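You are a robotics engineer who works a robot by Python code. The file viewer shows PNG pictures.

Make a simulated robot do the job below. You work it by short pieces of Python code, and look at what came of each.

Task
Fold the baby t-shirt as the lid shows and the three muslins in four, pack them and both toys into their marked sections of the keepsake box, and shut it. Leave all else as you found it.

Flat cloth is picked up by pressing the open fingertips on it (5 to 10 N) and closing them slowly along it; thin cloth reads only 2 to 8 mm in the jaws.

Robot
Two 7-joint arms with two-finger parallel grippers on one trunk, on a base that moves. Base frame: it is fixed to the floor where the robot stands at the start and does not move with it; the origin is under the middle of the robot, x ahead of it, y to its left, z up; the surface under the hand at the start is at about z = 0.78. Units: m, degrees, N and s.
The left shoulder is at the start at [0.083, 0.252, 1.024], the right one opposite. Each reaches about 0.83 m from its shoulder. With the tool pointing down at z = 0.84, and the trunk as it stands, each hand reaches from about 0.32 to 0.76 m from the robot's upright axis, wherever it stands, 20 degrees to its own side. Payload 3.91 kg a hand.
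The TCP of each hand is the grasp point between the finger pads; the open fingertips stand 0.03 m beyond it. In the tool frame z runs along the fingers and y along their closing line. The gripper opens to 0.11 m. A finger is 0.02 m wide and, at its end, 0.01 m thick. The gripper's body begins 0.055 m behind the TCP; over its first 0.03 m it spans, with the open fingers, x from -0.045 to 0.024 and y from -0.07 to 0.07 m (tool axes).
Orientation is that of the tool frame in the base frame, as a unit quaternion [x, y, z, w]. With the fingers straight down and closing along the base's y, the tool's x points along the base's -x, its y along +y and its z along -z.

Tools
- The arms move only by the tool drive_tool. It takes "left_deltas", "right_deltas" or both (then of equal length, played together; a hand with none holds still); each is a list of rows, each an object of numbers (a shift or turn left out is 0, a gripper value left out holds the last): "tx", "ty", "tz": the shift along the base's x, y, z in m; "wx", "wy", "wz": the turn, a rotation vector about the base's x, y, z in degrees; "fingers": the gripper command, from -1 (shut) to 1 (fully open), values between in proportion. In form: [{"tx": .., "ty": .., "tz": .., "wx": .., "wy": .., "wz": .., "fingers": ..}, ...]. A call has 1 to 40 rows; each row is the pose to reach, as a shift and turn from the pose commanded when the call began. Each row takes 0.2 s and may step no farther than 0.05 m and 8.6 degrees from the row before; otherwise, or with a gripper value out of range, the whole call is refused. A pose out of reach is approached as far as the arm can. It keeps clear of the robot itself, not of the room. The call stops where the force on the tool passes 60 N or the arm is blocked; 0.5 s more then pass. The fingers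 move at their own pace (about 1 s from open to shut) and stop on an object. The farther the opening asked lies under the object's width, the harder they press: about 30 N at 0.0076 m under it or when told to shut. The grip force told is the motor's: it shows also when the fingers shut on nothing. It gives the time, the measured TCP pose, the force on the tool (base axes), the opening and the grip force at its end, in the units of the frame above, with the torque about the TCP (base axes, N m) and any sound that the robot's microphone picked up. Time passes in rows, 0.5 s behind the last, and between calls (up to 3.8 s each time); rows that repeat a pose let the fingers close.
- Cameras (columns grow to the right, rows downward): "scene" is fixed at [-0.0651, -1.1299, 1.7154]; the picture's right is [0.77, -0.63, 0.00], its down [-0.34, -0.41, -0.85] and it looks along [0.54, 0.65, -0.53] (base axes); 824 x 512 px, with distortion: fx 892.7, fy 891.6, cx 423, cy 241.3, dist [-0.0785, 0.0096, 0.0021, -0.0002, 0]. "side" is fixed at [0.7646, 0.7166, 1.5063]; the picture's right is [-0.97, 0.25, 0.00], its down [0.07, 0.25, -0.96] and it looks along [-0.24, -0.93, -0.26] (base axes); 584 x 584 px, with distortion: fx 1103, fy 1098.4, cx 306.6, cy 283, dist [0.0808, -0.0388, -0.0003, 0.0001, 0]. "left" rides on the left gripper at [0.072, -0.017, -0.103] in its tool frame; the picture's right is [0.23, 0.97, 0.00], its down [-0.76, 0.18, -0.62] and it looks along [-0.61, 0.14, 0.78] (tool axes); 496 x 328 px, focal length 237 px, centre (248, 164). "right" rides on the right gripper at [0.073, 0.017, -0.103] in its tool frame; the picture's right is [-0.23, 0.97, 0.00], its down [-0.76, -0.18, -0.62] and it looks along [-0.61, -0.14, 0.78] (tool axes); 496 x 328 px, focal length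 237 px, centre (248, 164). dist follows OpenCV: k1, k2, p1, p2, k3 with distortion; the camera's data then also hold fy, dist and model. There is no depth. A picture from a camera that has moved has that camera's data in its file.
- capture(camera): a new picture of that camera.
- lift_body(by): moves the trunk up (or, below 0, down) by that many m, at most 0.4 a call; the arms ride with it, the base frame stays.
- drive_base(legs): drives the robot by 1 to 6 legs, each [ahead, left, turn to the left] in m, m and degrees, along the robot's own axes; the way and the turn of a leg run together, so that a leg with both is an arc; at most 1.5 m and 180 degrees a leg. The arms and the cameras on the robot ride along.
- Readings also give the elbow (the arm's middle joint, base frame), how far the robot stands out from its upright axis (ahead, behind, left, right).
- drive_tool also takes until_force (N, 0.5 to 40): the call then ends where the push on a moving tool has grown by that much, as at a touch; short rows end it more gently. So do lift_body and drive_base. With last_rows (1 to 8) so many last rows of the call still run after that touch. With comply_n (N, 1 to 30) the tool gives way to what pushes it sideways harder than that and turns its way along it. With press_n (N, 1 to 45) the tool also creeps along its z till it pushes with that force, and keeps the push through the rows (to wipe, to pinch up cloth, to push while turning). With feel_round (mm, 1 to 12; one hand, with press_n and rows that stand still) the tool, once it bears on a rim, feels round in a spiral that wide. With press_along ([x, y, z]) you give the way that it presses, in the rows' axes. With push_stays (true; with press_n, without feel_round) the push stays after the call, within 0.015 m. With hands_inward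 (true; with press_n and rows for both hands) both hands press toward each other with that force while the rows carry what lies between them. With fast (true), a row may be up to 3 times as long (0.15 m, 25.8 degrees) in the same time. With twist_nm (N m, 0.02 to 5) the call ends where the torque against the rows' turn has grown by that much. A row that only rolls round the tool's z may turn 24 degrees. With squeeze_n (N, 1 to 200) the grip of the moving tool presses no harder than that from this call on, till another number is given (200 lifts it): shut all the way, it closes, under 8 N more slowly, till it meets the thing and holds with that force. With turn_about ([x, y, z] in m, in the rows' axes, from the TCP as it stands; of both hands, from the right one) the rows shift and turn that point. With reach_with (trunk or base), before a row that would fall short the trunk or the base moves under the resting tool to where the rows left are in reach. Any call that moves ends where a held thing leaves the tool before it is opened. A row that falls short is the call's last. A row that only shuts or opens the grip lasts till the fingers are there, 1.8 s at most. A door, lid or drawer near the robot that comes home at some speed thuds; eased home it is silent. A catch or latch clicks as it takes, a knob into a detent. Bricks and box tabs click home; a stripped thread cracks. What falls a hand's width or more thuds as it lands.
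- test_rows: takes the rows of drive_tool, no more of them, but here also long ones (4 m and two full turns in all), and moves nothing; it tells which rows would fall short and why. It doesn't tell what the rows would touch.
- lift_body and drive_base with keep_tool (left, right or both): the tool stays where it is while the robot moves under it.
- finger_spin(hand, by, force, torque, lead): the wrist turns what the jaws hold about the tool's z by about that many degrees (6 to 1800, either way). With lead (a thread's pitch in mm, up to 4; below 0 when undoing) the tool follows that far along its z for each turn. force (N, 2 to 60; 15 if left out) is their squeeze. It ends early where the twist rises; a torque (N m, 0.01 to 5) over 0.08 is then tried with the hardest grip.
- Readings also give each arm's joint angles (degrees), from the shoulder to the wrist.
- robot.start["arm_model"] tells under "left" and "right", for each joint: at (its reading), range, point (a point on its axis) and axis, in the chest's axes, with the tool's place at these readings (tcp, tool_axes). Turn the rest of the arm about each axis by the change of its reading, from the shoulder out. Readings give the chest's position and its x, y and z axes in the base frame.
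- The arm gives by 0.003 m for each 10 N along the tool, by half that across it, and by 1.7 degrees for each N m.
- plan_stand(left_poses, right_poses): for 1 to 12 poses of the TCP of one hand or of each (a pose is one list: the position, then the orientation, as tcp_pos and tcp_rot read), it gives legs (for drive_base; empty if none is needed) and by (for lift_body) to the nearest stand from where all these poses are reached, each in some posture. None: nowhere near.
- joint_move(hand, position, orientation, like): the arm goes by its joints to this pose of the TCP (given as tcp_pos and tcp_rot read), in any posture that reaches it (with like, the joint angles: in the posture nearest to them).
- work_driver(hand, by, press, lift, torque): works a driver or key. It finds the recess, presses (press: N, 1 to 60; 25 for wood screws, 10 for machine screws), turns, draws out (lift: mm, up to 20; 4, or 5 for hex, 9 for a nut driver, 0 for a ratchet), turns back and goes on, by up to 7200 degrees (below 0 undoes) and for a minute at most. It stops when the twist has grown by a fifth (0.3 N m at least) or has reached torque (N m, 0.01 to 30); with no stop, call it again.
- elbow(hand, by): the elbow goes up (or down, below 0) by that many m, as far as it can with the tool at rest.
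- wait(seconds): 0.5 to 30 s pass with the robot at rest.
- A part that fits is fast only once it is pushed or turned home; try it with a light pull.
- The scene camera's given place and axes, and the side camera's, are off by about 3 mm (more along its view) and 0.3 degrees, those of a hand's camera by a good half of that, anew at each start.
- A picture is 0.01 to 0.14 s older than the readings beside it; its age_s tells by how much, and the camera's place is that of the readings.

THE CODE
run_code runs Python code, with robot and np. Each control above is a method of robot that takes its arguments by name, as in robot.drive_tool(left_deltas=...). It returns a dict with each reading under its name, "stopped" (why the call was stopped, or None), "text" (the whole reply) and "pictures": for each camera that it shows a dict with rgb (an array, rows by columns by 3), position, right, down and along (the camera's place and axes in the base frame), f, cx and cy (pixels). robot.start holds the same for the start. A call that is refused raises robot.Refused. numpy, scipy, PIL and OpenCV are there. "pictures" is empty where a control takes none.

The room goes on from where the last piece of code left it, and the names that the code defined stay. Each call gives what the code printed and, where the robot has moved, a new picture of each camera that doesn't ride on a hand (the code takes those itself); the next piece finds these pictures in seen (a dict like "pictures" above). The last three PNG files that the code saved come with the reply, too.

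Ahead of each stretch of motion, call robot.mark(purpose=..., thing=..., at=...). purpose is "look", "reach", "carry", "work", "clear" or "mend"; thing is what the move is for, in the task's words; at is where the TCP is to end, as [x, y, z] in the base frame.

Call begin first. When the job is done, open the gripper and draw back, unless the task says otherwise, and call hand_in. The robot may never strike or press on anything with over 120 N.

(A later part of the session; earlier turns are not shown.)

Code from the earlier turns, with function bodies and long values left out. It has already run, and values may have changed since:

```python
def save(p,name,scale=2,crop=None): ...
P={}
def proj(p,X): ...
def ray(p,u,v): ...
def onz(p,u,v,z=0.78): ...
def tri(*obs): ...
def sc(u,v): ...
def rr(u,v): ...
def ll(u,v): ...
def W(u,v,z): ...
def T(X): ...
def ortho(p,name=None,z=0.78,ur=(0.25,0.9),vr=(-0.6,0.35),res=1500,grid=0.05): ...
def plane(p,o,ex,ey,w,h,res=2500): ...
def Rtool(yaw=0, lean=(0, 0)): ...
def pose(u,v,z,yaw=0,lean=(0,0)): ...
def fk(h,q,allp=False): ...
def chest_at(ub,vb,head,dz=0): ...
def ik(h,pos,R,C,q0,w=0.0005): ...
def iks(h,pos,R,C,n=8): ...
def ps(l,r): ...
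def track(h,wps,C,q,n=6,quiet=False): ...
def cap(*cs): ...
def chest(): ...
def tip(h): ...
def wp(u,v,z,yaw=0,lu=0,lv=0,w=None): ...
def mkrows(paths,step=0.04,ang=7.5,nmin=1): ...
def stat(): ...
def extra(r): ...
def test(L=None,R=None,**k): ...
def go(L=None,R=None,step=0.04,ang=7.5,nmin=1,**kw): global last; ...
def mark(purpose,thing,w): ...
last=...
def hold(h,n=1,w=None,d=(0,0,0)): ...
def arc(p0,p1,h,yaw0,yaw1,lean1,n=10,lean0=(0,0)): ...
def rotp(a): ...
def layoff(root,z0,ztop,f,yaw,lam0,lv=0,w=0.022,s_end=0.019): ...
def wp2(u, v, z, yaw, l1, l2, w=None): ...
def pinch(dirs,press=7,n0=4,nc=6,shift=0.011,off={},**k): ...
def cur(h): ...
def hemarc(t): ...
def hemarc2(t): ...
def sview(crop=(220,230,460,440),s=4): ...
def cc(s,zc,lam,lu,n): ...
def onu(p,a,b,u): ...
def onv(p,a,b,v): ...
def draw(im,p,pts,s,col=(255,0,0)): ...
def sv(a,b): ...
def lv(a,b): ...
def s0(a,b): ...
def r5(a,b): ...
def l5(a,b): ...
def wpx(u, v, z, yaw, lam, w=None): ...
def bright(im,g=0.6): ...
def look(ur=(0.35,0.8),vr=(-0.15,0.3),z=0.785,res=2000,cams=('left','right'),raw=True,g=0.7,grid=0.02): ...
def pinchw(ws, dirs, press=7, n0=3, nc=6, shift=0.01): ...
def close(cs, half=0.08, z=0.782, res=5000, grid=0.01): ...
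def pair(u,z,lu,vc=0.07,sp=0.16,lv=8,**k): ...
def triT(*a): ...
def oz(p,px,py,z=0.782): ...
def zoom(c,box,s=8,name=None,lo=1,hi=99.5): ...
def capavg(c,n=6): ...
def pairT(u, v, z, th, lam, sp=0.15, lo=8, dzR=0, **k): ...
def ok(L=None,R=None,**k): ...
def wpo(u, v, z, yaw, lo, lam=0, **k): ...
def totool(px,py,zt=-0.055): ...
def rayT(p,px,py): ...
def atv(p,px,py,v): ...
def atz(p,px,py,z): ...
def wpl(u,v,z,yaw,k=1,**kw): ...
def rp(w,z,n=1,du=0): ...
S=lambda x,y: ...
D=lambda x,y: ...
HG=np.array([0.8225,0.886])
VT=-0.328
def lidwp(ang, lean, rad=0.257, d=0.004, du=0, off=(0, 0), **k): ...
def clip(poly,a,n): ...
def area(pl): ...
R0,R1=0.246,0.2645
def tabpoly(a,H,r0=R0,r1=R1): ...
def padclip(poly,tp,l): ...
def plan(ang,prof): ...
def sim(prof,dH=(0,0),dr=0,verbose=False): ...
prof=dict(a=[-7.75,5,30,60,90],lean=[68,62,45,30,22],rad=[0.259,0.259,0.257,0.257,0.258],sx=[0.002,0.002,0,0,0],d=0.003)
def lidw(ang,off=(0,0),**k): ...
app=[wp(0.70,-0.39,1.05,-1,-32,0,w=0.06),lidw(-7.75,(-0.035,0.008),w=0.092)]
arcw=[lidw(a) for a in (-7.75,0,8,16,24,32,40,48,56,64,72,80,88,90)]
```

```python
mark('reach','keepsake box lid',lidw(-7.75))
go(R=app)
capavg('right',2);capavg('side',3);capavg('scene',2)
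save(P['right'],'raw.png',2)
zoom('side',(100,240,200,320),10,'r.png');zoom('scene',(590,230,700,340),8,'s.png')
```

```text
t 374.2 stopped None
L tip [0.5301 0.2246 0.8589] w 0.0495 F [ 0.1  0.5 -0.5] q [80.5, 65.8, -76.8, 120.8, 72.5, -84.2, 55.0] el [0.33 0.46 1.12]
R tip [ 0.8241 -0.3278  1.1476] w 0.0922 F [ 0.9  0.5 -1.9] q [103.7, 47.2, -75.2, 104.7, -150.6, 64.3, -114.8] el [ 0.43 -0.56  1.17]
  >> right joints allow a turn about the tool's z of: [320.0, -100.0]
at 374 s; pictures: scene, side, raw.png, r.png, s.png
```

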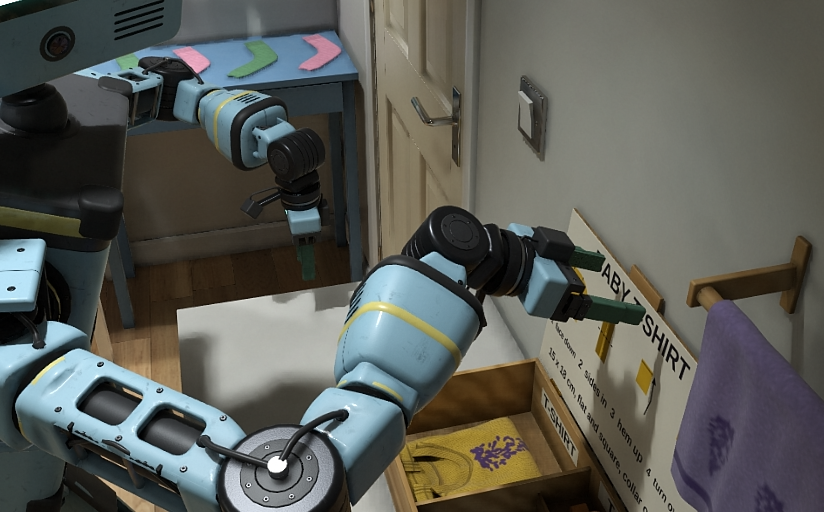

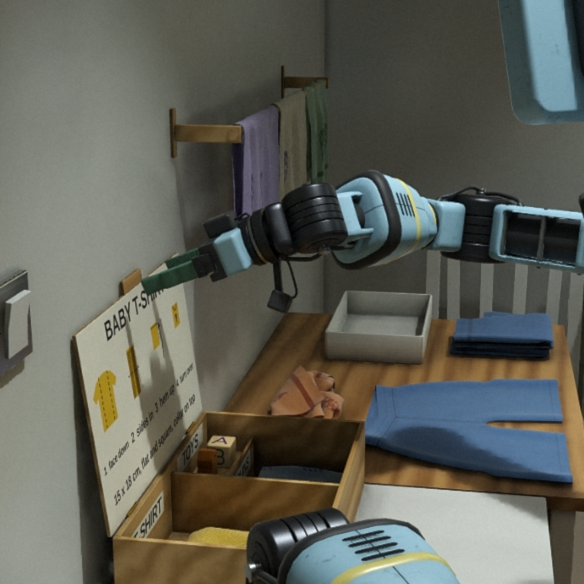

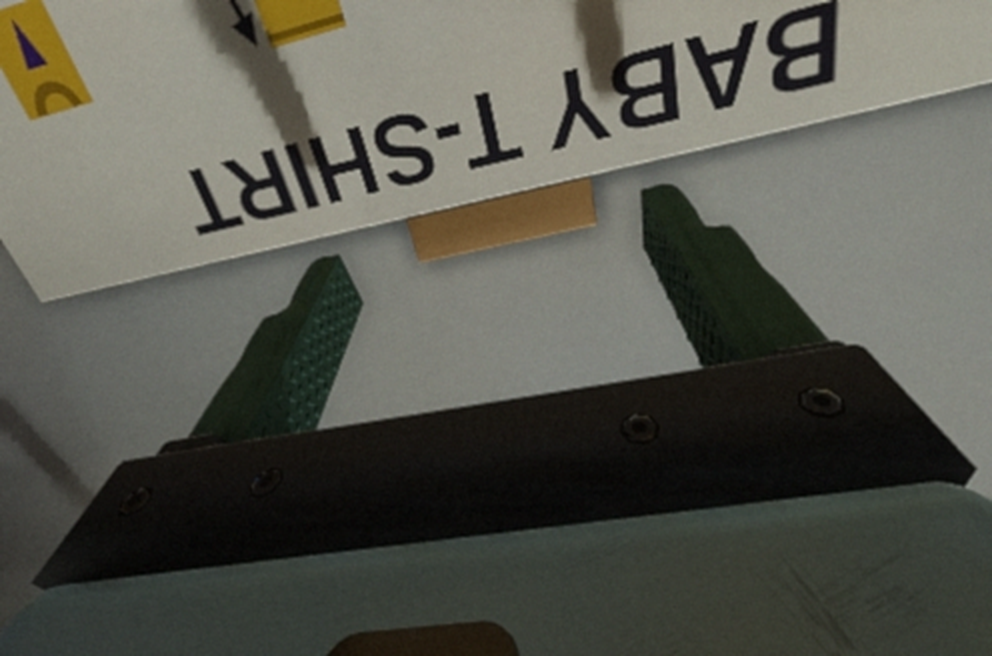

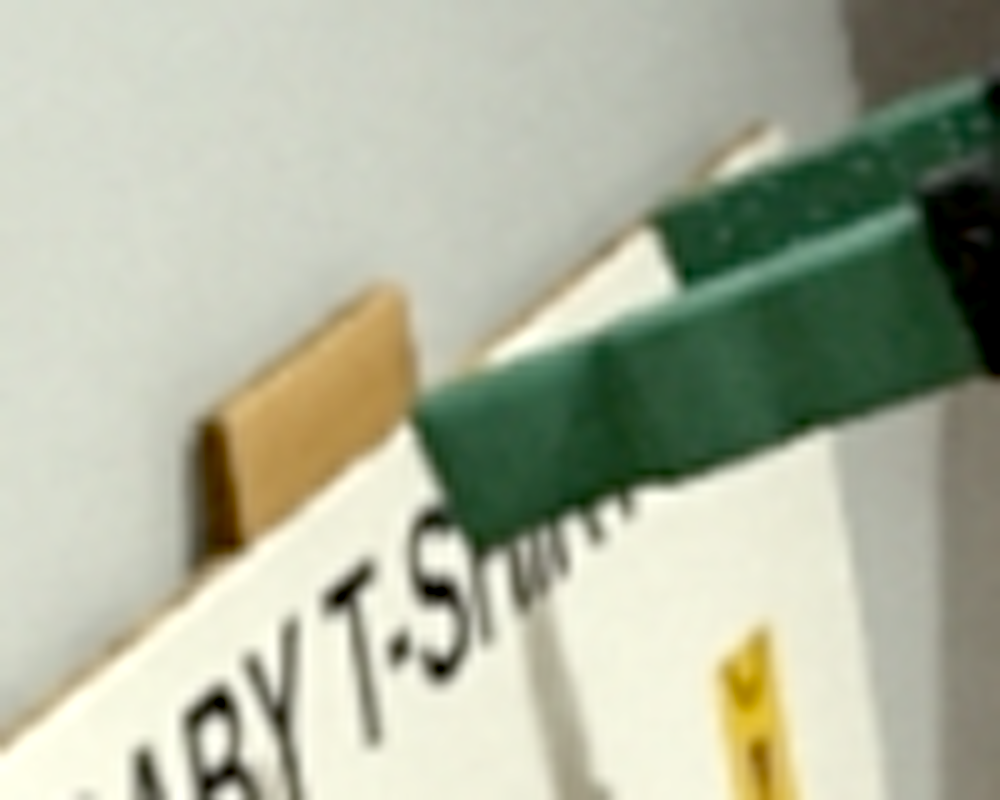

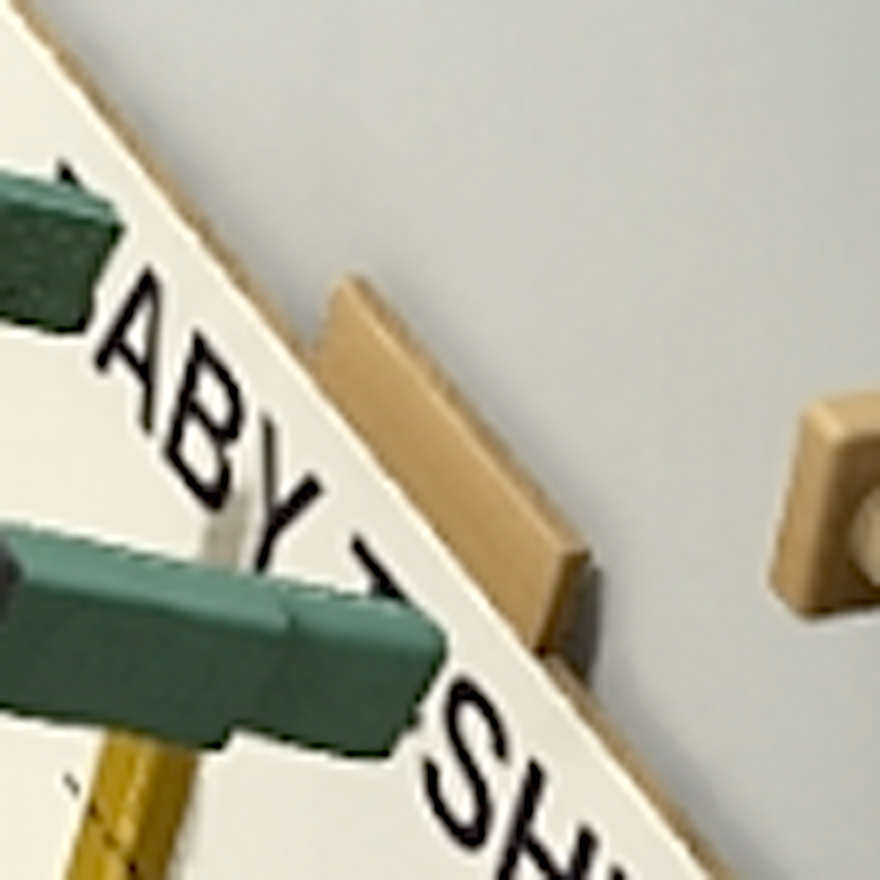

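```python
s,sd,r=P['scene'],P['side'],P['right']
def atv4(p,px,py,v): o,d=rayT(p,px,py);return np.round(o+d*(v-o[1])/d[1],4)
sdp=lambda x,y,v:atv4(sd,100+x/10-0.45,240+y/10-0.45,v);scp=lambda x,y,v:atv4(s,590+x/8-0.44,230+y/8-0.44,v)
print('side: Rfinger top inner',sdp(650,217,-0.374),'Lfinger top',sdp(412,405,-0.275),'Lfinger bottom',sdp(478,550,-0.275))
print('side: tab L top front',sdp(224,415,-0.293),'back',sdp(201,420,-0.293),'base front',sdp(245,548,-0.293),'R top front',sdp(405,288,-0.363))
print('scene: Lfinger top inner',scp(124,227,-0.282),'bottom inner',scp(83,332,-0.282),'Rfinger top',scp(447,640,-0.381),'bottom',scp(392,757,-0.381))
print('scene: tab R top front',scp(562,556,-0.363),'back',scp(592,548,-0.363),'base front',scp(538,652,-0.363),'L top front',scp(335,280,-0.293))
def atu(p,px,py,u): o,d=rayT(p,px,py);return np.round(o+d*(u-o[0])/d[0],4)
for u in (0.854,0.857,0.86): print('hand cam',u,[atu(r,x/2,y/2,u) for x,y in ((421,261),(596,224))],[atu(r,x/2,y/2,u-0.0025) for x,y in ((408,218),(590,179))])
print('model tips: top',0.8241+0.01*np.cos(np.radians(68)),1.1476+0.01*np.sin(np.radians(68)))
```

```text
side: Rfinger top inner [ 0.8242 -0.374   1.1536] Lfinger top [ 0.8234 -0.275   1.1543] Lfinger bottom [ 0.8157 -0.275   1.1362]
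side: tab L top front [ 0.8541 -0.293   1.1468] back [ 0.8571 -0.293   1.146 ] base front [ 0.8521 -0.293   1.1296] R top front [ 0.8542 -0.363   1.1454]
scene: Lfinger top inner [ 0.8283 -0.282   1.1575] bottom inner [ 0.824  -0.282   1.1401] Rfinger top [ 0.8306 -0.381   1.1552] bottom [ 0.8253 -0.381   1.1369]
scene: tab R top front [ 0.8571 -0.363   1.1514] back [ 0.8615 -0.363   1.152 ] base front [ 0.856  -0.363   1.1355] L top front [ 0.8569 -0.293   1.1508]
hand cam 0.854 [array([ 0.854 , -0.3608,  1.1479]), array([ 0.854 , -0.2929,  1.1477])] [array([ 0.8515, -0.3608,  1.1311]), array([ 0.8515, -0.2928,  1.1315])]
hand cam 0.857 [array([ 0.857 , -0.3616,  1.1482]), array([ 0.857 , -0.2925,  1.148 ])] [array([ 0.8545, -0.3616,  1.1311]), array([ 0.8545, -0.2925,  1.1316])]
hand cam 0.86 [array([ 0.86  , -0.3624,  1.1485]), array([ 0.86  , -0.2922,  1.1483])] [array([ 0.8575, -0.3624,  1.1311]), array([ 0.8575, -0.2922,  1.1316])]
model tips: top 0.8278460659341592 1.1568718385456678
at 374 s; pictures: none, as the robot has not moved
```

```python
VT=-0.3275
go(R=[dict(wp(0.850,VT,1.1418,0,-68,0,w=0.086),n=3),dict(wp(0.859,VT,1.1412,0,-68,0),n=6)],until_force=3)
capavg('right',2);capavg('side',3);capavg('scene',2)
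zoom('right',(150,60,350,170),5,'raw.png')
zoom('side',(100,240,200,320),10,'r.png');zoom('scene',(590,230,700,340),8,'s.png')
```

```text
t 377.4 stopped stopped in row 9 (right hand): the force on the tool changed by as much as was asked; the commanded pose now lies on the row's line, as far along as the tool got
L tip [0.5298 0.2245 0.859 ] w 0.0495 F [-0.2  0.4 -0.5] q [80.5, 65.8, -76.8, 120.8, 72.5, -84.2, 55.0] el [0.33 0.46 1.12]
R tip [ 0.8582 -0.328   1.142 ] w 0.086 F [ 0.5  0.4 -2. ] q [103.6, 43.2, -75.6, 96.2, -150.9, 60.4, -116.9] el [ 0.44 -0.55  1.17]
  >> right joints allow a turn about the tool's z of: [320.0, -100.0]
  >> stopped in row 9 (right hand): the force on the tool changed by as much as was asked; the commanded pose now lies on the row's line, as far along as the tool got
at 377 s; pictures: scene, side, raw.png, r.png, s.png
```

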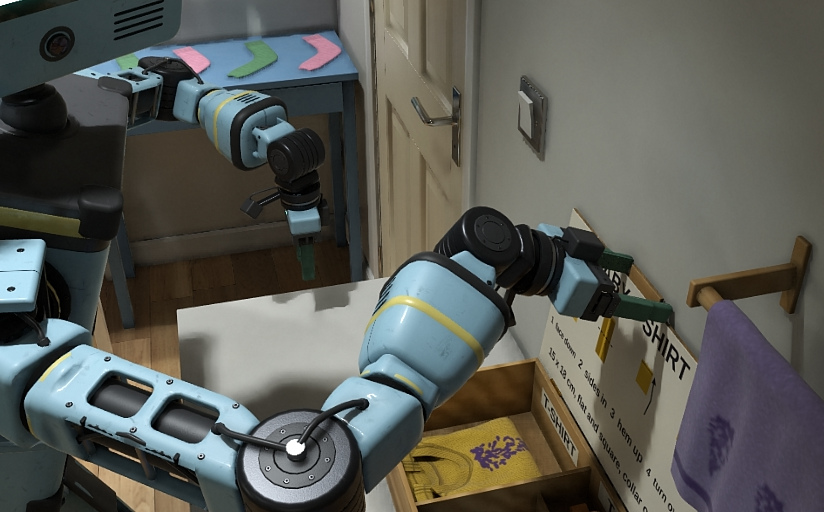

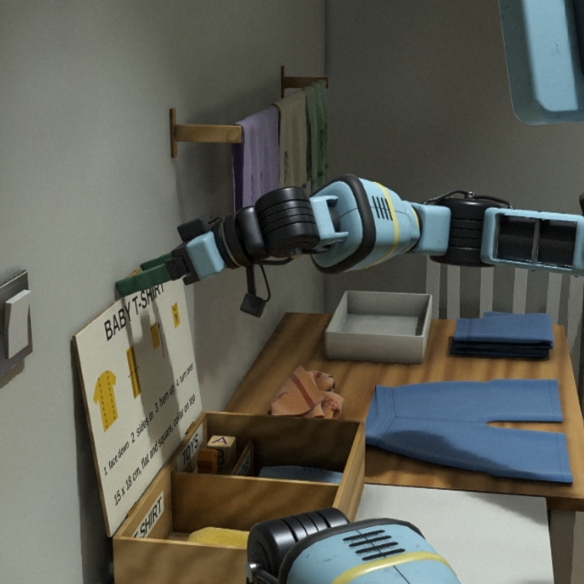

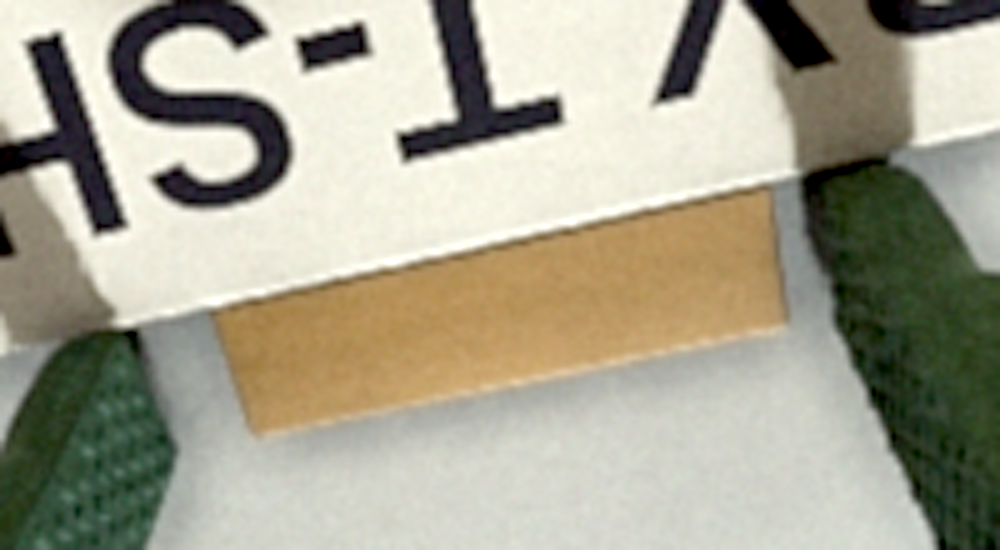

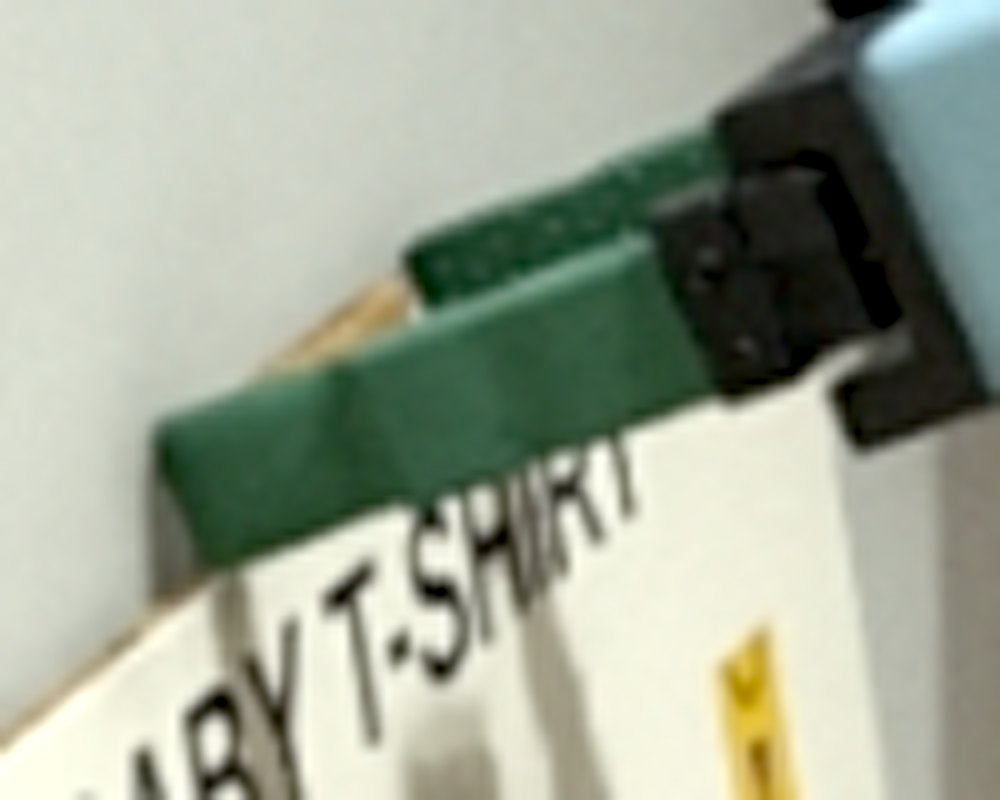

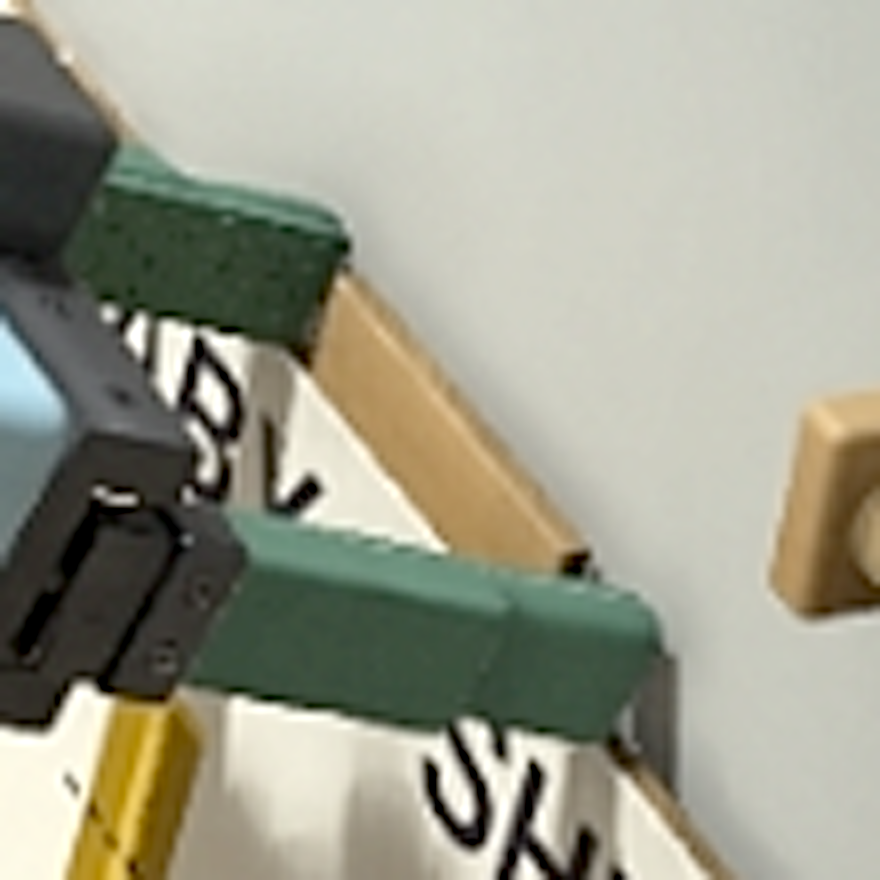

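```python
import inspect
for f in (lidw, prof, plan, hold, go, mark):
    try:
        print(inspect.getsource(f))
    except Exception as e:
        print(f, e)
print(stat())
for a in (-7.75,0,8,16,24,32,40,48,56,64,72,80,85,88,90):
    print(a, lidw(a))
```

```text
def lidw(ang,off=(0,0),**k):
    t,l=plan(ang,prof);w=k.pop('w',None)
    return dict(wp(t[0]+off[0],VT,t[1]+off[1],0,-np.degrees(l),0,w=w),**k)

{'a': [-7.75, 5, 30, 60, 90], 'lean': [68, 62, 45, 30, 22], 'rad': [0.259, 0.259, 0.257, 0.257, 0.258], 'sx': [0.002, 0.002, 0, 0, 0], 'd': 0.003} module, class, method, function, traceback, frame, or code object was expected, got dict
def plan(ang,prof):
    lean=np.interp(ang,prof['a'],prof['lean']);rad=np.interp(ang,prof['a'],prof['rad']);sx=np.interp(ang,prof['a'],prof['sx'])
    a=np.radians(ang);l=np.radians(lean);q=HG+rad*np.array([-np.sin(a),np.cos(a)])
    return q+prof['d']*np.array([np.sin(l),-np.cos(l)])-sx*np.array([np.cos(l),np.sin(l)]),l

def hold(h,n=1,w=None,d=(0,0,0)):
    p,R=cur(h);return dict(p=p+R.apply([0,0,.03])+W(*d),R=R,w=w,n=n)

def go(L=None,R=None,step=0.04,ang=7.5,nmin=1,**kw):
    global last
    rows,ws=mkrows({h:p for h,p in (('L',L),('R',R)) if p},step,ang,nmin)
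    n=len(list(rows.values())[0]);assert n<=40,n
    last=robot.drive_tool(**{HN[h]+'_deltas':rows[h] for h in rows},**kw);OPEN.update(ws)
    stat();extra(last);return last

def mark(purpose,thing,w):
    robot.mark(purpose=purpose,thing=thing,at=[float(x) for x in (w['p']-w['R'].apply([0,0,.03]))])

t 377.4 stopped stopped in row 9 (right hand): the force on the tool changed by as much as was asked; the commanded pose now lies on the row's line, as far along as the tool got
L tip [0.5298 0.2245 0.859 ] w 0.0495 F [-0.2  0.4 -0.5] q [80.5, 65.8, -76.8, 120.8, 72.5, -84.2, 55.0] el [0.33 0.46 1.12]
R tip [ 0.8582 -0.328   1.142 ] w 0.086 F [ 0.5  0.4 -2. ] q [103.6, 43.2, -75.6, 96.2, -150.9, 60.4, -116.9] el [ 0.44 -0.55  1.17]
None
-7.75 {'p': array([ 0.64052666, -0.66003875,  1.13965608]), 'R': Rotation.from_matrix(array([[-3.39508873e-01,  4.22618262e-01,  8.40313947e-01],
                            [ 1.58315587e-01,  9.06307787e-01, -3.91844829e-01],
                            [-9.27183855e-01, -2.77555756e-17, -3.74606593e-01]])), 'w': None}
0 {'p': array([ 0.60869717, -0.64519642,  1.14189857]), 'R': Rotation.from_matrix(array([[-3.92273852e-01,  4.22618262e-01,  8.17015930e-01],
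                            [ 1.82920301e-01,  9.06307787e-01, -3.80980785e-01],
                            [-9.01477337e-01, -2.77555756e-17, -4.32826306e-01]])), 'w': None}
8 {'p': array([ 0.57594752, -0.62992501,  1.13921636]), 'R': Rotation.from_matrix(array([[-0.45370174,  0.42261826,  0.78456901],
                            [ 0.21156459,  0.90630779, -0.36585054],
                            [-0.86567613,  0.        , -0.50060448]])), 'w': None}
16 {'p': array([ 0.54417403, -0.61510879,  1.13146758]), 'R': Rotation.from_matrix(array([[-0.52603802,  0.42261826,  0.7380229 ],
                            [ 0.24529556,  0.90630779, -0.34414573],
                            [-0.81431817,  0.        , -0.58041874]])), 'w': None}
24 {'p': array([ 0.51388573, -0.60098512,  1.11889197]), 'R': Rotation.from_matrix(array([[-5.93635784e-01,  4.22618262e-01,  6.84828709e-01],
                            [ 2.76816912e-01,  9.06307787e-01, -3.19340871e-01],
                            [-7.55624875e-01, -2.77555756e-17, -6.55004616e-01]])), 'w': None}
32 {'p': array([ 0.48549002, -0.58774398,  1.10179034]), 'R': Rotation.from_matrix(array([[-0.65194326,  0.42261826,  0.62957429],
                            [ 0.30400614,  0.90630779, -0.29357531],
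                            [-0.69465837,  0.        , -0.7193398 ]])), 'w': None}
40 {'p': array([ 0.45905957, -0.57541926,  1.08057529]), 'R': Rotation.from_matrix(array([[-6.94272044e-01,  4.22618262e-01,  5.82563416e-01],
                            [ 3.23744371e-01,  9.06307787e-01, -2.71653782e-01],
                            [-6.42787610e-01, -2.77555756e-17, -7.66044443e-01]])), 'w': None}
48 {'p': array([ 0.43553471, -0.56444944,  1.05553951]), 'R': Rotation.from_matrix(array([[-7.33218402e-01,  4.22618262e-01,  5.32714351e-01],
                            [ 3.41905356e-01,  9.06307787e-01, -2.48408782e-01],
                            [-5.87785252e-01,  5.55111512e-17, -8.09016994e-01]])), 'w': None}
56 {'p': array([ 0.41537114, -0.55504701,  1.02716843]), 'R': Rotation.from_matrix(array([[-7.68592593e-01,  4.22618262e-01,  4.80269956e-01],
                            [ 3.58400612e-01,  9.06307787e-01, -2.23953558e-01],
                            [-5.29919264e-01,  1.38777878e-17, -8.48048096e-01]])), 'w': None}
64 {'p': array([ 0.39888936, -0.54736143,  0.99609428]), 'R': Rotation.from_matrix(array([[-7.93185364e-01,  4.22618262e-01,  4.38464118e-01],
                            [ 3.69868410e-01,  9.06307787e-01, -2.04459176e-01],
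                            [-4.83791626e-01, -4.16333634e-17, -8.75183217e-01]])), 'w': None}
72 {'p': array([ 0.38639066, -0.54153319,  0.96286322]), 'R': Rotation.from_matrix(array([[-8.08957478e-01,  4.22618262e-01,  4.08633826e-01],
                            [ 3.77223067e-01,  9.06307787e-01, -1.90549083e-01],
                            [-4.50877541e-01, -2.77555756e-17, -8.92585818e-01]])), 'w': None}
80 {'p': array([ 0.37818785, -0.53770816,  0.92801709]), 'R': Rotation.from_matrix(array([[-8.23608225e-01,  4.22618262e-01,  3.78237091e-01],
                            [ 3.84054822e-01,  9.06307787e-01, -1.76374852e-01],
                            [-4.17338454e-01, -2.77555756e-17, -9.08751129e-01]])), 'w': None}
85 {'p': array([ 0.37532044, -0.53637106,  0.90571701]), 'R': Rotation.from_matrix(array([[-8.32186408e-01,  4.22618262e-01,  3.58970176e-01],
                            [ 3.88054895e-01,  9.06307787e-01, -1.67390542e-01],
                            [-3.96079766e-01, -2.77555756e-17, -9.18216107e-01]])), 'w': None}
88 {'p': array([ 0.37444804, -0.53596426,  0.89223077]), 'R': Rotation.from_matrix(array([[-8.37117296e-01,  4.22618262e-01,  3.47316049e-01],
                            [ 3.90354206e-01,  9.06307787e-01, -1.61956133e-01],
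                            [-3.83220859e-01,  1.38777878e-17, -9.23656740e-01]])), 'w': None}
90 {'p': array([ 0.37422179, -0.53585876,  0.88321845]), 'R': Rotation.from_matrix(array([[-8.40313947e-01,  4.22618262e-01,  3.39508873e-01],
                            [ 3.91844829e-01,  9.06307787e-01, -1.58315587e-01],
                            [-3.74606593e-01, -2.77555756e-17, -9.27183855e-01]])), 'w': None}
at 377 s; pictures: none, as the robot has not moved
```

```python
mark('work','keepsake box lid',lidw(8))
go(R=[hold('R',1,w=0.0)],squeeze_n=14)
cap('right');save(P['right'],'r1',2)
```

```text
t 378.6 stopped None
L tip [0.5296 0.2249 0.8589] w 0.0495 F [ 0.   0.4 -0.5] q [80.5, 65.8, -76.8, 120.8, 72.5, -84.2, 55.0] el [0.33 0.46 1.12]
R tip [ 0.8582 -0.3261  1.1416] w 0.07 F [-0.4  3.5 -1.5] q [103.6, 43.2, -75.6, 96.1, -150.7, 60.0, -117.3] el [ 0.44 -0.55  1.17]
  >> left_mean force: [0.12, 0.37, -0.47]
  >> right_mean force: [0.75, 1.56, -1.68]
  >> right joints allow a turn about the tool's z of: [320.0, -100.0]
Traceback (most recent call last):
  File "code154", line 3, in <module>
    cap('right');save(P['right'],'r1',2)
                 ~~~~^^^^^^^^^^^^^^^^^^^
  File "code1", line 8, in save
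    im=im.resize((int(im.width*scale),int(im.height*scale)),Image.LANCZOS); im.save(name)
                                                                            ~~~~~~~^^^^^^
ValueError: unknown file extension:
at 379 s; pictures: scene, side
```

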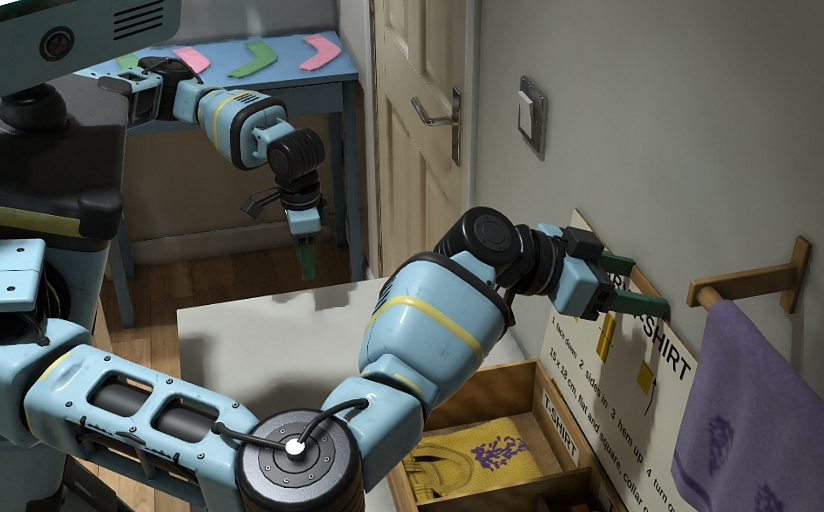

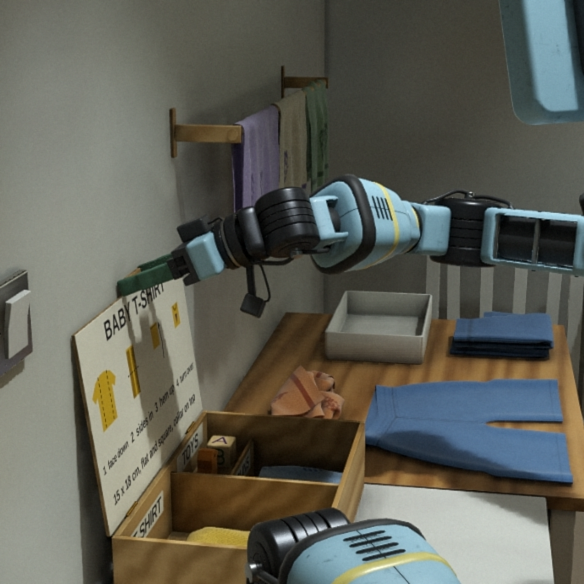

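```python
VT=-0.3262
R=[lidw(-4,off=(-0.001,0.001)),lidw(0,off=(-0.0007,0.0005)),lidw(8),lidw(16),lidw(24)]
mark('work','keepsake box lid',R[-1])
go(R=R,step=0.02)
cap('right');save(P['right'],'r1.png',2)
```

```text
t 380.5 stopped None
L tip [0.5295 0.2248 0.8589] w 0.0495 F [-0.1  0.2 -0.3] q [80.5, 65.8, -76.8, 120.8, 72.5, -84.2, 55.0] el [0.33 0.46 1.12]
R tip [ 0.7197 -0.3265  1.1204] w 0.0695 F [-1.1  3.   0.8] q [106.5, 53.2, -72.9, 119.4, -129.7, 81.2, -115.6] el [ 0.4  -0.59  1.19]
  >> right joints allow a turn about the tool's z of: [330.0, -60.0]
at 381 s; pictures: scene, side, r1.png
```

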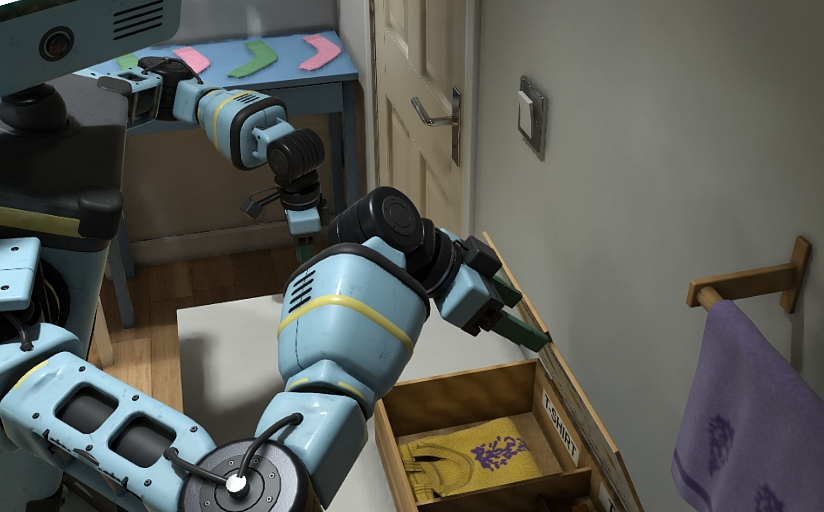

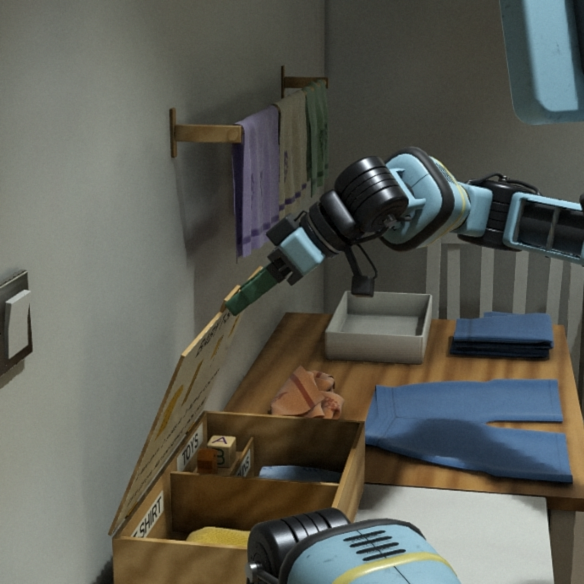

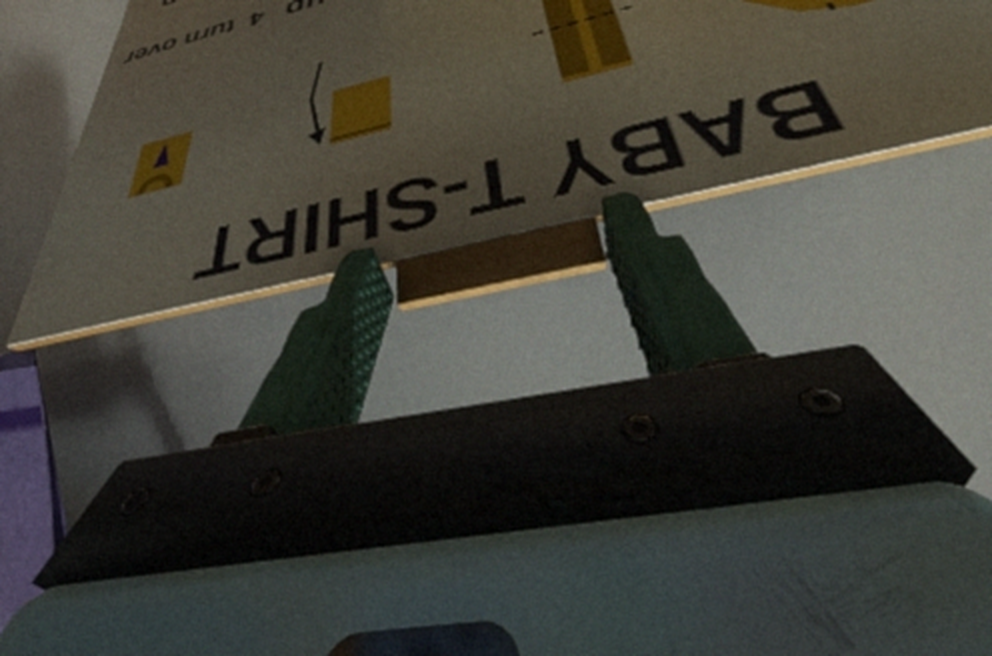

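```python
print(last['text'])
capavg('side',6);capavg('scene',6)
zoom('side',(190,250,310,340),8,'z1.png')
zoom('scene',(470,240,600,380),7,'z2.png')
```

```text
time: 380.5
left_tcp_pos: [0.5749, -0.0201, 0.8889]
left_tcp_rot: [0.214, 0.977, 0.001, -0.001]
left_ft_force: [0.0, 0.2, -0.3]
left_wrist_torque: [-0.01, -0.01, 0.01]
left_width: 0.0495
left_finger_force: 0.0
left_joint angles: [80.5, 65.8, -76.8, 120.8, 72.5, -84.2, 55.0]
left_elbow: [0.4929, 0.274, 1.12]
right_tcp_pos: [0.4935, -0.5905, 1.1398]
right_tcp_rot: [0.197, 0.886, -0.088, 0.411]
right_ft_force: [0.3, 3.2, 0.8]
right_wrist_torque: [-0.08, -0.17, 0.02]
right_width: 0.0695
right_finger_force: 14.4
right_joint angles: [106.5, 53.2, -72.9, 119.4, -129.7, 81.2, -115.6]
right_elbow: [0.118, -0.7052, 1.1889]
right joints allow a turn about the tool's z of: [330.0, -60.0]
trunk travel left (down, up): [-0.452, 0.062]
robot x, y, heading: [0.0892, -0.1381, -25.1]
stands out: [0.59, 0.28, 0.62, 0.57]
chest position: [0.113, -0.148, 1.2019]
chest axes: [[0.8488, -0.3998, -0.3459], [0.426, 0.9047, -0.0003], [0.3131, -0.1471, 0.9383]]
at 381 s; pictures: z1.png, z2.png
```

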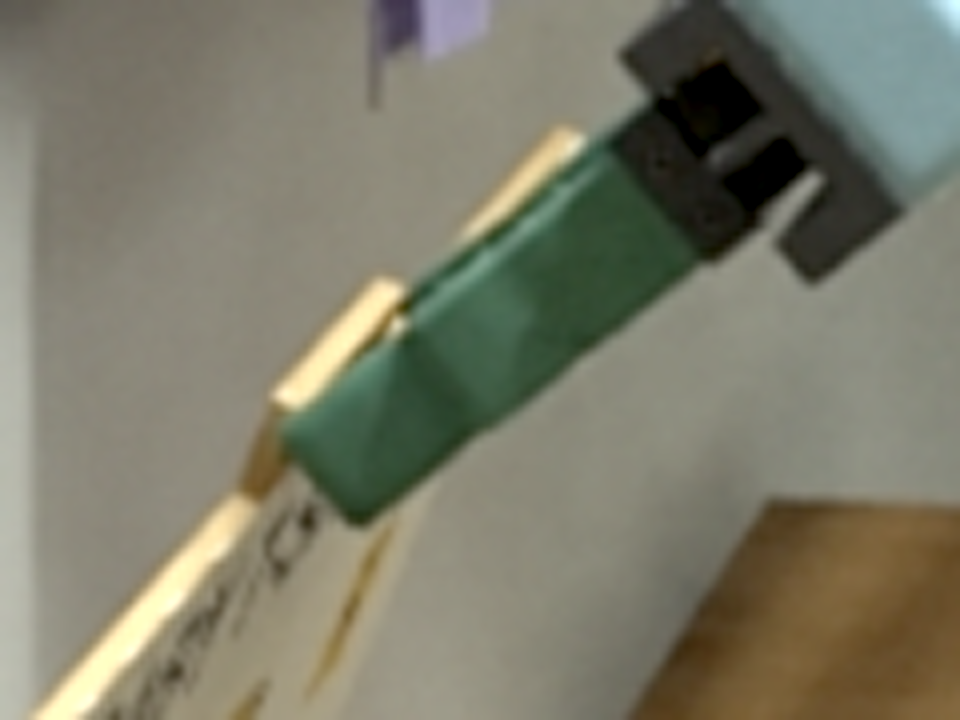

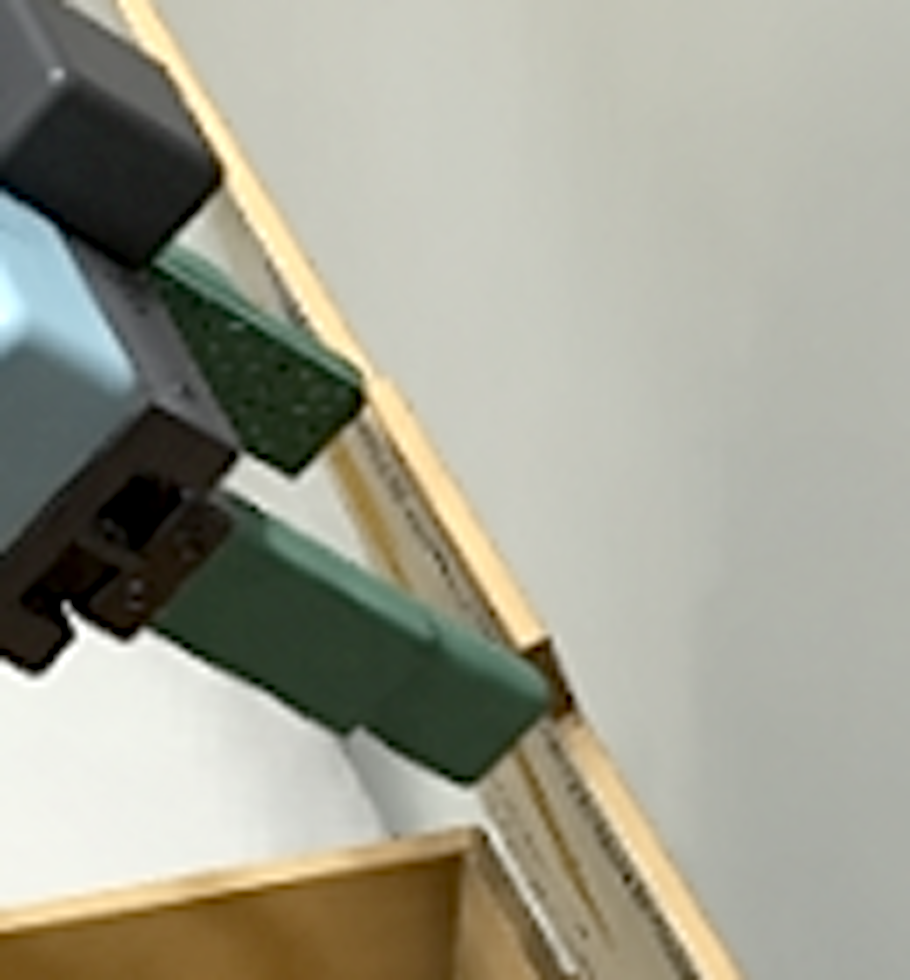

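```python
ps=P['side']
def S(x,y,v): return atv(ps,190+x/8-0.5,250+y/8-0.5,v)
def lidc(p):
    d=np.array([p[0],p[2]])-HG
    return round(float(np.hypot(*d)),4),round(float(np.degrees(np.arctan2(-d[0],d[1]))),2)
for n,(x,y,v) in dict(tab_top_out=(275,402,-0.291),tab_top_in=(298,412,-0.291),tab_bot_out=(243,492,-0.291),tab_bot_in=(262,502,-0.291),f_up=(280,438,-0.285),f_low=(352,528,-0.285)).items():
    p=S(x,y,v);print(n,p,lidc(p))
t=tip('R');print(t)
l=np.radians(49)
for s in (1,-1):
    c=np.array([t[0]+s*0.01*np.cos(l),0,t[2]+s*0.01*np.sin(l)]);print(c,lidc(c))
import types
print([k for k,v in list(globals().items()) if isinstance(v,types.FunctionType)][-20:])
```

```text
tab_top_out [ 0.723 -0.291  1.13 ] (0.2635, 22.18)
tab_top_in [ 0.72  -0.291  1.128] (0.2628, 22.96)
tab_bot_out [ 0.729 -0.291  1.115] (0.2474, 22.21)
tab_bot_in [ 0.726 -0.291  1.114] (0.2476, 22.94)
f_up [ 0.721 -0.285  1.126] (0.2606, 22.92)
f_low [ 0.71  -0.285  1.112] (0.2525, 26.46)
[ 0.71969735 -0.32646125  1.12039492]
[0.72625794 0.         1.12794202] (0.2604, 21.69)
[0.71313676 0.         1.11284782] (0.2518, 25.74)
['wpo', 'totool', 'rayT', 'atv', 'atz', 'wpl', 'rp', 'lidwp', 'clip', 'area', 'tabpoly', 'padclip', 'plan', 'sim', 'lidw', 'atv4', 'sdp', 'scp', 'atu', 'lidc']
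at 381 s; pictures: none, as the robot has not moved
```

```python
def sim2(pf,a0,dH=(0,0),dr=0,verbose=False,creep=0.1):
    H=HG+np.array(dH);q=HG+0.256*np.array([-np.sin(np.radians(a0)),np.cos(np.radians(a0))])
    x=q-H;a=np.arctan2(-x[0],x[1]);ex=np.linalg.norm(x)-0.256+dr
    angs=np.linspace(24,pf['a'][-1],200);tp,l=plan(angs[0],pf);mn=1;pen=0
    for i,g in enumerate(angs[1:]):
        ov=padclip(tabpoly(a,H,R0+ex,R1+ex),tp,l);A=area(ov);mn=min(mn,A)
        if A<=0: return (round(g),0,pen)
        c=np.mean(ov,0);t2,l2=plan(g,pf);dl=l2-l
        c2=t2+np.array([[np.cos(dl),-np.sin(dl)],[np.sin(dl),np.cos(dl)]])@(c-tp)
        r=c-H;rn=np.linalg.norm(r)
        slip=abs(r@(c2-c))/rn+0.004*abs(dl-np.radians(angs[1]-angs[0]))
        a+=(r[0]*(c2-c)[1]-r[1]*(c2-c)[0])/(r@r)+creep*np.sin(a)*slip/rn;tp,l=t2,l2
        pen=max(pen,area(padclip(tabpoly(a,H,0.1,R0+ex),tp,l))*1e6)
        if verbose and i%20==0: print(round(g),round(np.degrees(a),1),'lean',round(np.degrees(l)),'area mm2',round(A*1e6,1),'pen',round(pen,1))
    return (round(np.degrees(a),1),round(mn*1e6,1),round(A*1e6,1),round(pen,1))
print(R0,R1)
print(sim(prof,verbose=True))
for a0 in (21.4,21.65,22.0): print(a0,sim2(prof,a0,verbose=(a0==21.65)))
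t24,l24=plan(24,prof)
r24=np.interp(24,prof['a'],prof['rad']);s24=np.interp(24,prof['a'],prof['sx'])
for lean in ([np.degrees(l24),33,24,22],[np.degrees(l24),40,30,22]):
  for rad in ([r24,.256,.257,.258],[r24,.255,.256,.258],[r24,.257,.259,.260],[r24,.254,.255,.257]):
    pf=dict(a=[24,40,60,90],lean=lean,rad=rad,sx=[s24,0,0,0],d=0.003)
    print(np.round(lean),np.round(rad,3),[sim2(pf,a0,dH) for a0 in (21.4,21.7) for dH in ((0,0),(0,.003),(0,-.003))])
```

```text
0.246 0.2645
-7 -7.2 lean 68 area mm2 63 pen 0
3 2.8 lean 63 area mm2 53 pen 0
12 12.5 lean 57 area mm2 44 pen 0
22 22.1 lean 50 area mm2 40 pen 0
32 31.7 lean 44 area mm2 41 pen 0
42 41.4 lean 39 area mm2 42 pen 0
52 51.1 lean 34 area mm2 46 pen 0
62 60.8 lean 30 area mm2 51 pen 0
71 70.6 lean 27 area mm2 57 pen 0
81 80.5 lean 24 area mm2 62 pen 0
(np.float64(89.5), 40, 0)
21.4 (np.float64(86.6), np.float64(0.0), np.float64(42.6), 0)
24 22.0 lean 49 area mm2 2.0 pen 0
31 28.5 lean 45 area mm2 2.8 pen 0
38 35.1 lean 41 area mm2 4.7 pen 0
44 41.7 lean 38 area mm2 7.3 pen 0
51 48.2 lean 35 area mm2 10.4 pen 0
57 54.7 lean 31 area mm2 16.0 pen 0
64 61.2 lean 29 area mm2 22.4 pen 0
71 67.7 lean 27 area mm2 28.0 pen 0
77 74.3 lean 25 area mm2 33.8 pen 0
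84 80.9 lean 24 area mm2 39.7 pen 0
21.65 (np.float64(86.9), np.float64(2.0), np.float64(45.2), 0)
22.0 (np.float64(87.3), np.float64(10.1), np.float64(48.5), 0)
[49. 33. 24. 22.] [0.257 0.256 0.257 0.258] [(np.float64(86.5), np.float64(0.0), np.float64(41.7), 0), (np.float64(87.3), np.float64(0.0), np.float64(32.8), 0), (np.float64(85.6), np.float64(0.0), np.float64(50.5), 0), (np.float64(86.8), np.float64(2.8), np.float64(44.7), 0), (np.float64(87.7), np.float64(2.8), np.float64(35.7), 0), (np.float64(86.0), np.float64(2.7), np.float64(53.7), 0)]
[49. 33. 24. 22.] [0.257 0.255 0.256 0.258] [(np.float64(86.3), np.float64(0.0), np.float64(40.1), 0), (np.float64(87.2), np.float64(0.0), np.float64(31.4), 0), (np.float64(85.5), np.float64(0.0), np.float64(49.0), 0), (np.float64(86.6), np.float64(2.8), np.float64(43.2), 0), (np.float64(87.5), np.float64(2.8), np.float64(34.2), 0), (np.float64(85.8), np.float64(2.7), np.float64(52.1), 0)]
[49. 33. 24. 22.] [0.257 0.257 0.259 0.26 ] [(np.float64(86.8), np.float64(0.0), np.float64(36.1), 0), (np.float64(87.7), np.float64(0.0), np.float64(27.3), 0), (np.float64(86.0), np.float64(0.0), np.float64(45.1), 0), (np.float64(87.1), np.float64(2.8), np.float64(39.2), 0), (np.float64(88.0), np.float64(2.8), np.float64(30.1), 0), (np.float64(86.3), np.float64(2.7), np.float64(48.1), 0)]
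[49. 33. 24. 22.] [0.257 0.254 0.255 0.257] [(np.float64(86.1), np.float64(0.0), np.float64(42.5), 0), (np.float64(87.0), np.float64(0.0), np.float64(33.8), 0), (np.float64(85.3), np.float64(0.0), np.float64(51.3), 0), (np.float64(86.5), np.float64(2.8), np.float64(45.6), 0), (np.float64(87.3), np.float64(2.8), np.float64(36.6), 0), (np.float64(85.6), np.float64(2.7), np.float64(54.4), 0)]
[49. 40. 30. 22.] [0.257 0.256 0.257 0.258] [(np.float64(86.5), np.float64(0.0), np.float64(41.9), 0), (np.float64(87.4), np.float64(0.0), np.float64(33.2), 0), (np.float64(85.6), np.float64(0.0), np.float64(50.5), 0), (np.float64(86.9), np.float64(2.8), np.float64(45.0), 0), (np.float64(87.8), np.float64(2.8), np.float64(36.2), 0), (np.float64(86.0), np.float64(2.7), np.float64(53.7), 0)]
[49. 40. 30. 22.] [0.257 0.255 0.256 0.258] [(np.float64(86.3), np.float64(0.0), np.float64(40.4), 0), (np.float64(87.2), np.float64(0.0), np.float64(31.7), 0), (np.float64(85.5), np.float64(0.0), np.float64(48.9), 0), (np.float64(86.7), np.float64(2.8), np.float64(43.5), 0), (np.float64(87.6), np.float64(2.8), np.float64(34.8), 0), (np.float64(85.8), np.float64(2.7), np.float64(52.1), 0)]
[49. 40. 30. 22.] [0.257 0.257 0.259 0.26 ] [(np.float64(86.9), np.float64(0.0), np.float64(36.7), 0), (np.float64(87.7), np.float64(0.0), np.float64(27.9), 0), (np.float64(86.0), np.float64(0.0), np.float64(45.2), 0), (np.float64(87.2), np.float64(2.8), np.float64(39.7), 0), (np.float64(88.1), np.float64(2.8), np.float64(30.8), 0), (np.float64(86.3), np.float64(2.7), np.float64(48.5), 0)]
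[49. 40. 30. 22.] [0.257 0.254 0.255 0.257] [(np.float64(86.1), np.float64(0.0), np.float64(42.7), 0), (np.float64(87.0), np.float64(0.0), np.float64(34.1), 0), (np.float64(85.2), np.float64(0.0), np.float64(51.1), 0), (np.float64(86.5), np.float64(2.8), np.float64(45.8), 0), (np.float64(87.4), np.float64(2.8), np.float64(37.2), 0), (np.float64(85.6), np.float64(2.7), np.float64(54.5), 0)]
at 381 s; pictures: none, as the robot has not moved
```

```python
prof0=dict(prof)
prof=dict(a=[24,40,60,90,95],lean=[float(np.degrees(l24)),33,24,22,22],rad=[float(r24),.256,.256,.257,.257],sx=[float(s24),0,0,0,0],d=0.003)
print(ok(None,[lidw(a) for a in (32,40,48,56,64,72,80,86,93)]))
```

```text
True
at 381 s; pictures: scene, side
```

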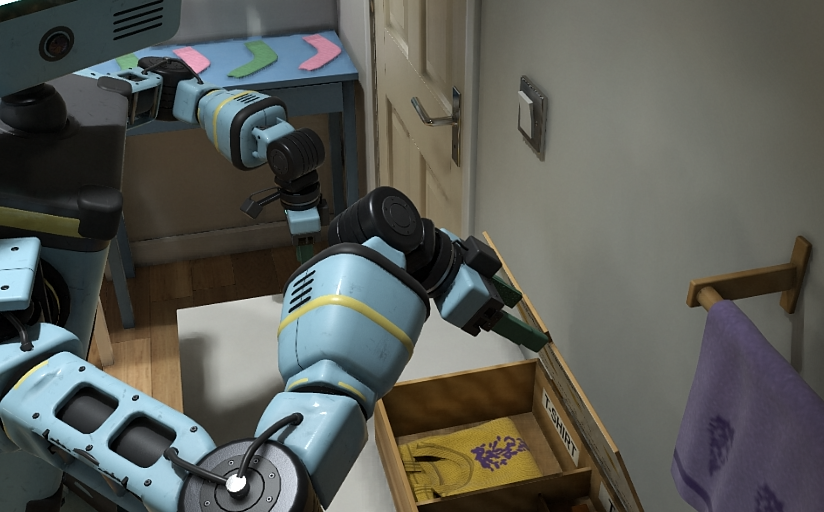

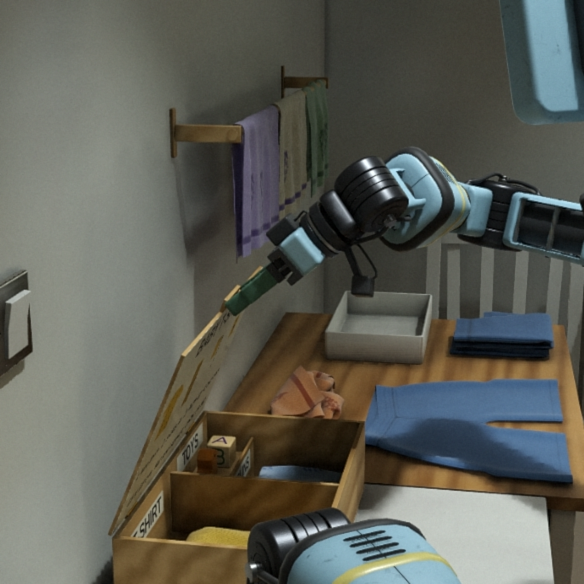

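```python
R=[lidw(a) for a in (28,32,36,40,44,48,52)]
mark('work','keepsake box lid',R[-1])
go(R=R,step=0.012,ang=3)
print(last['right_finger_force'],last['right_wrist_torque'])
cap('right');save(P['right'],'r1.png',2)
capavg('side',4);zoom('side',(260,300,380,390),8,'z1.png')
```

```text
t 383.7 stopped None
L tip [0.5293 0.2248 0.8594] w 0.0495 F [-0.1  0.2 -0.5] q [80.5, 65.8, -76.8, 120.8, 72.5, -84.2, 55.0] el [0.33 0.46 1.12]
R tip [ 0.6197 -0.3275  1.0417] w 0.07 F [-6.2  1.1  3.2] q [103.1, 56.2, -73.5, 127.0, -112.3, 91.1, -112.5] el [ 0.39 -0.6   1.18]
  >> right joints allow a turn about the tool's z of: [300.0, -60.0]
15.0 [0.07, -0.01, -0.08]
at 384 s; pictures: scene, side, r1.png, z1.png
```

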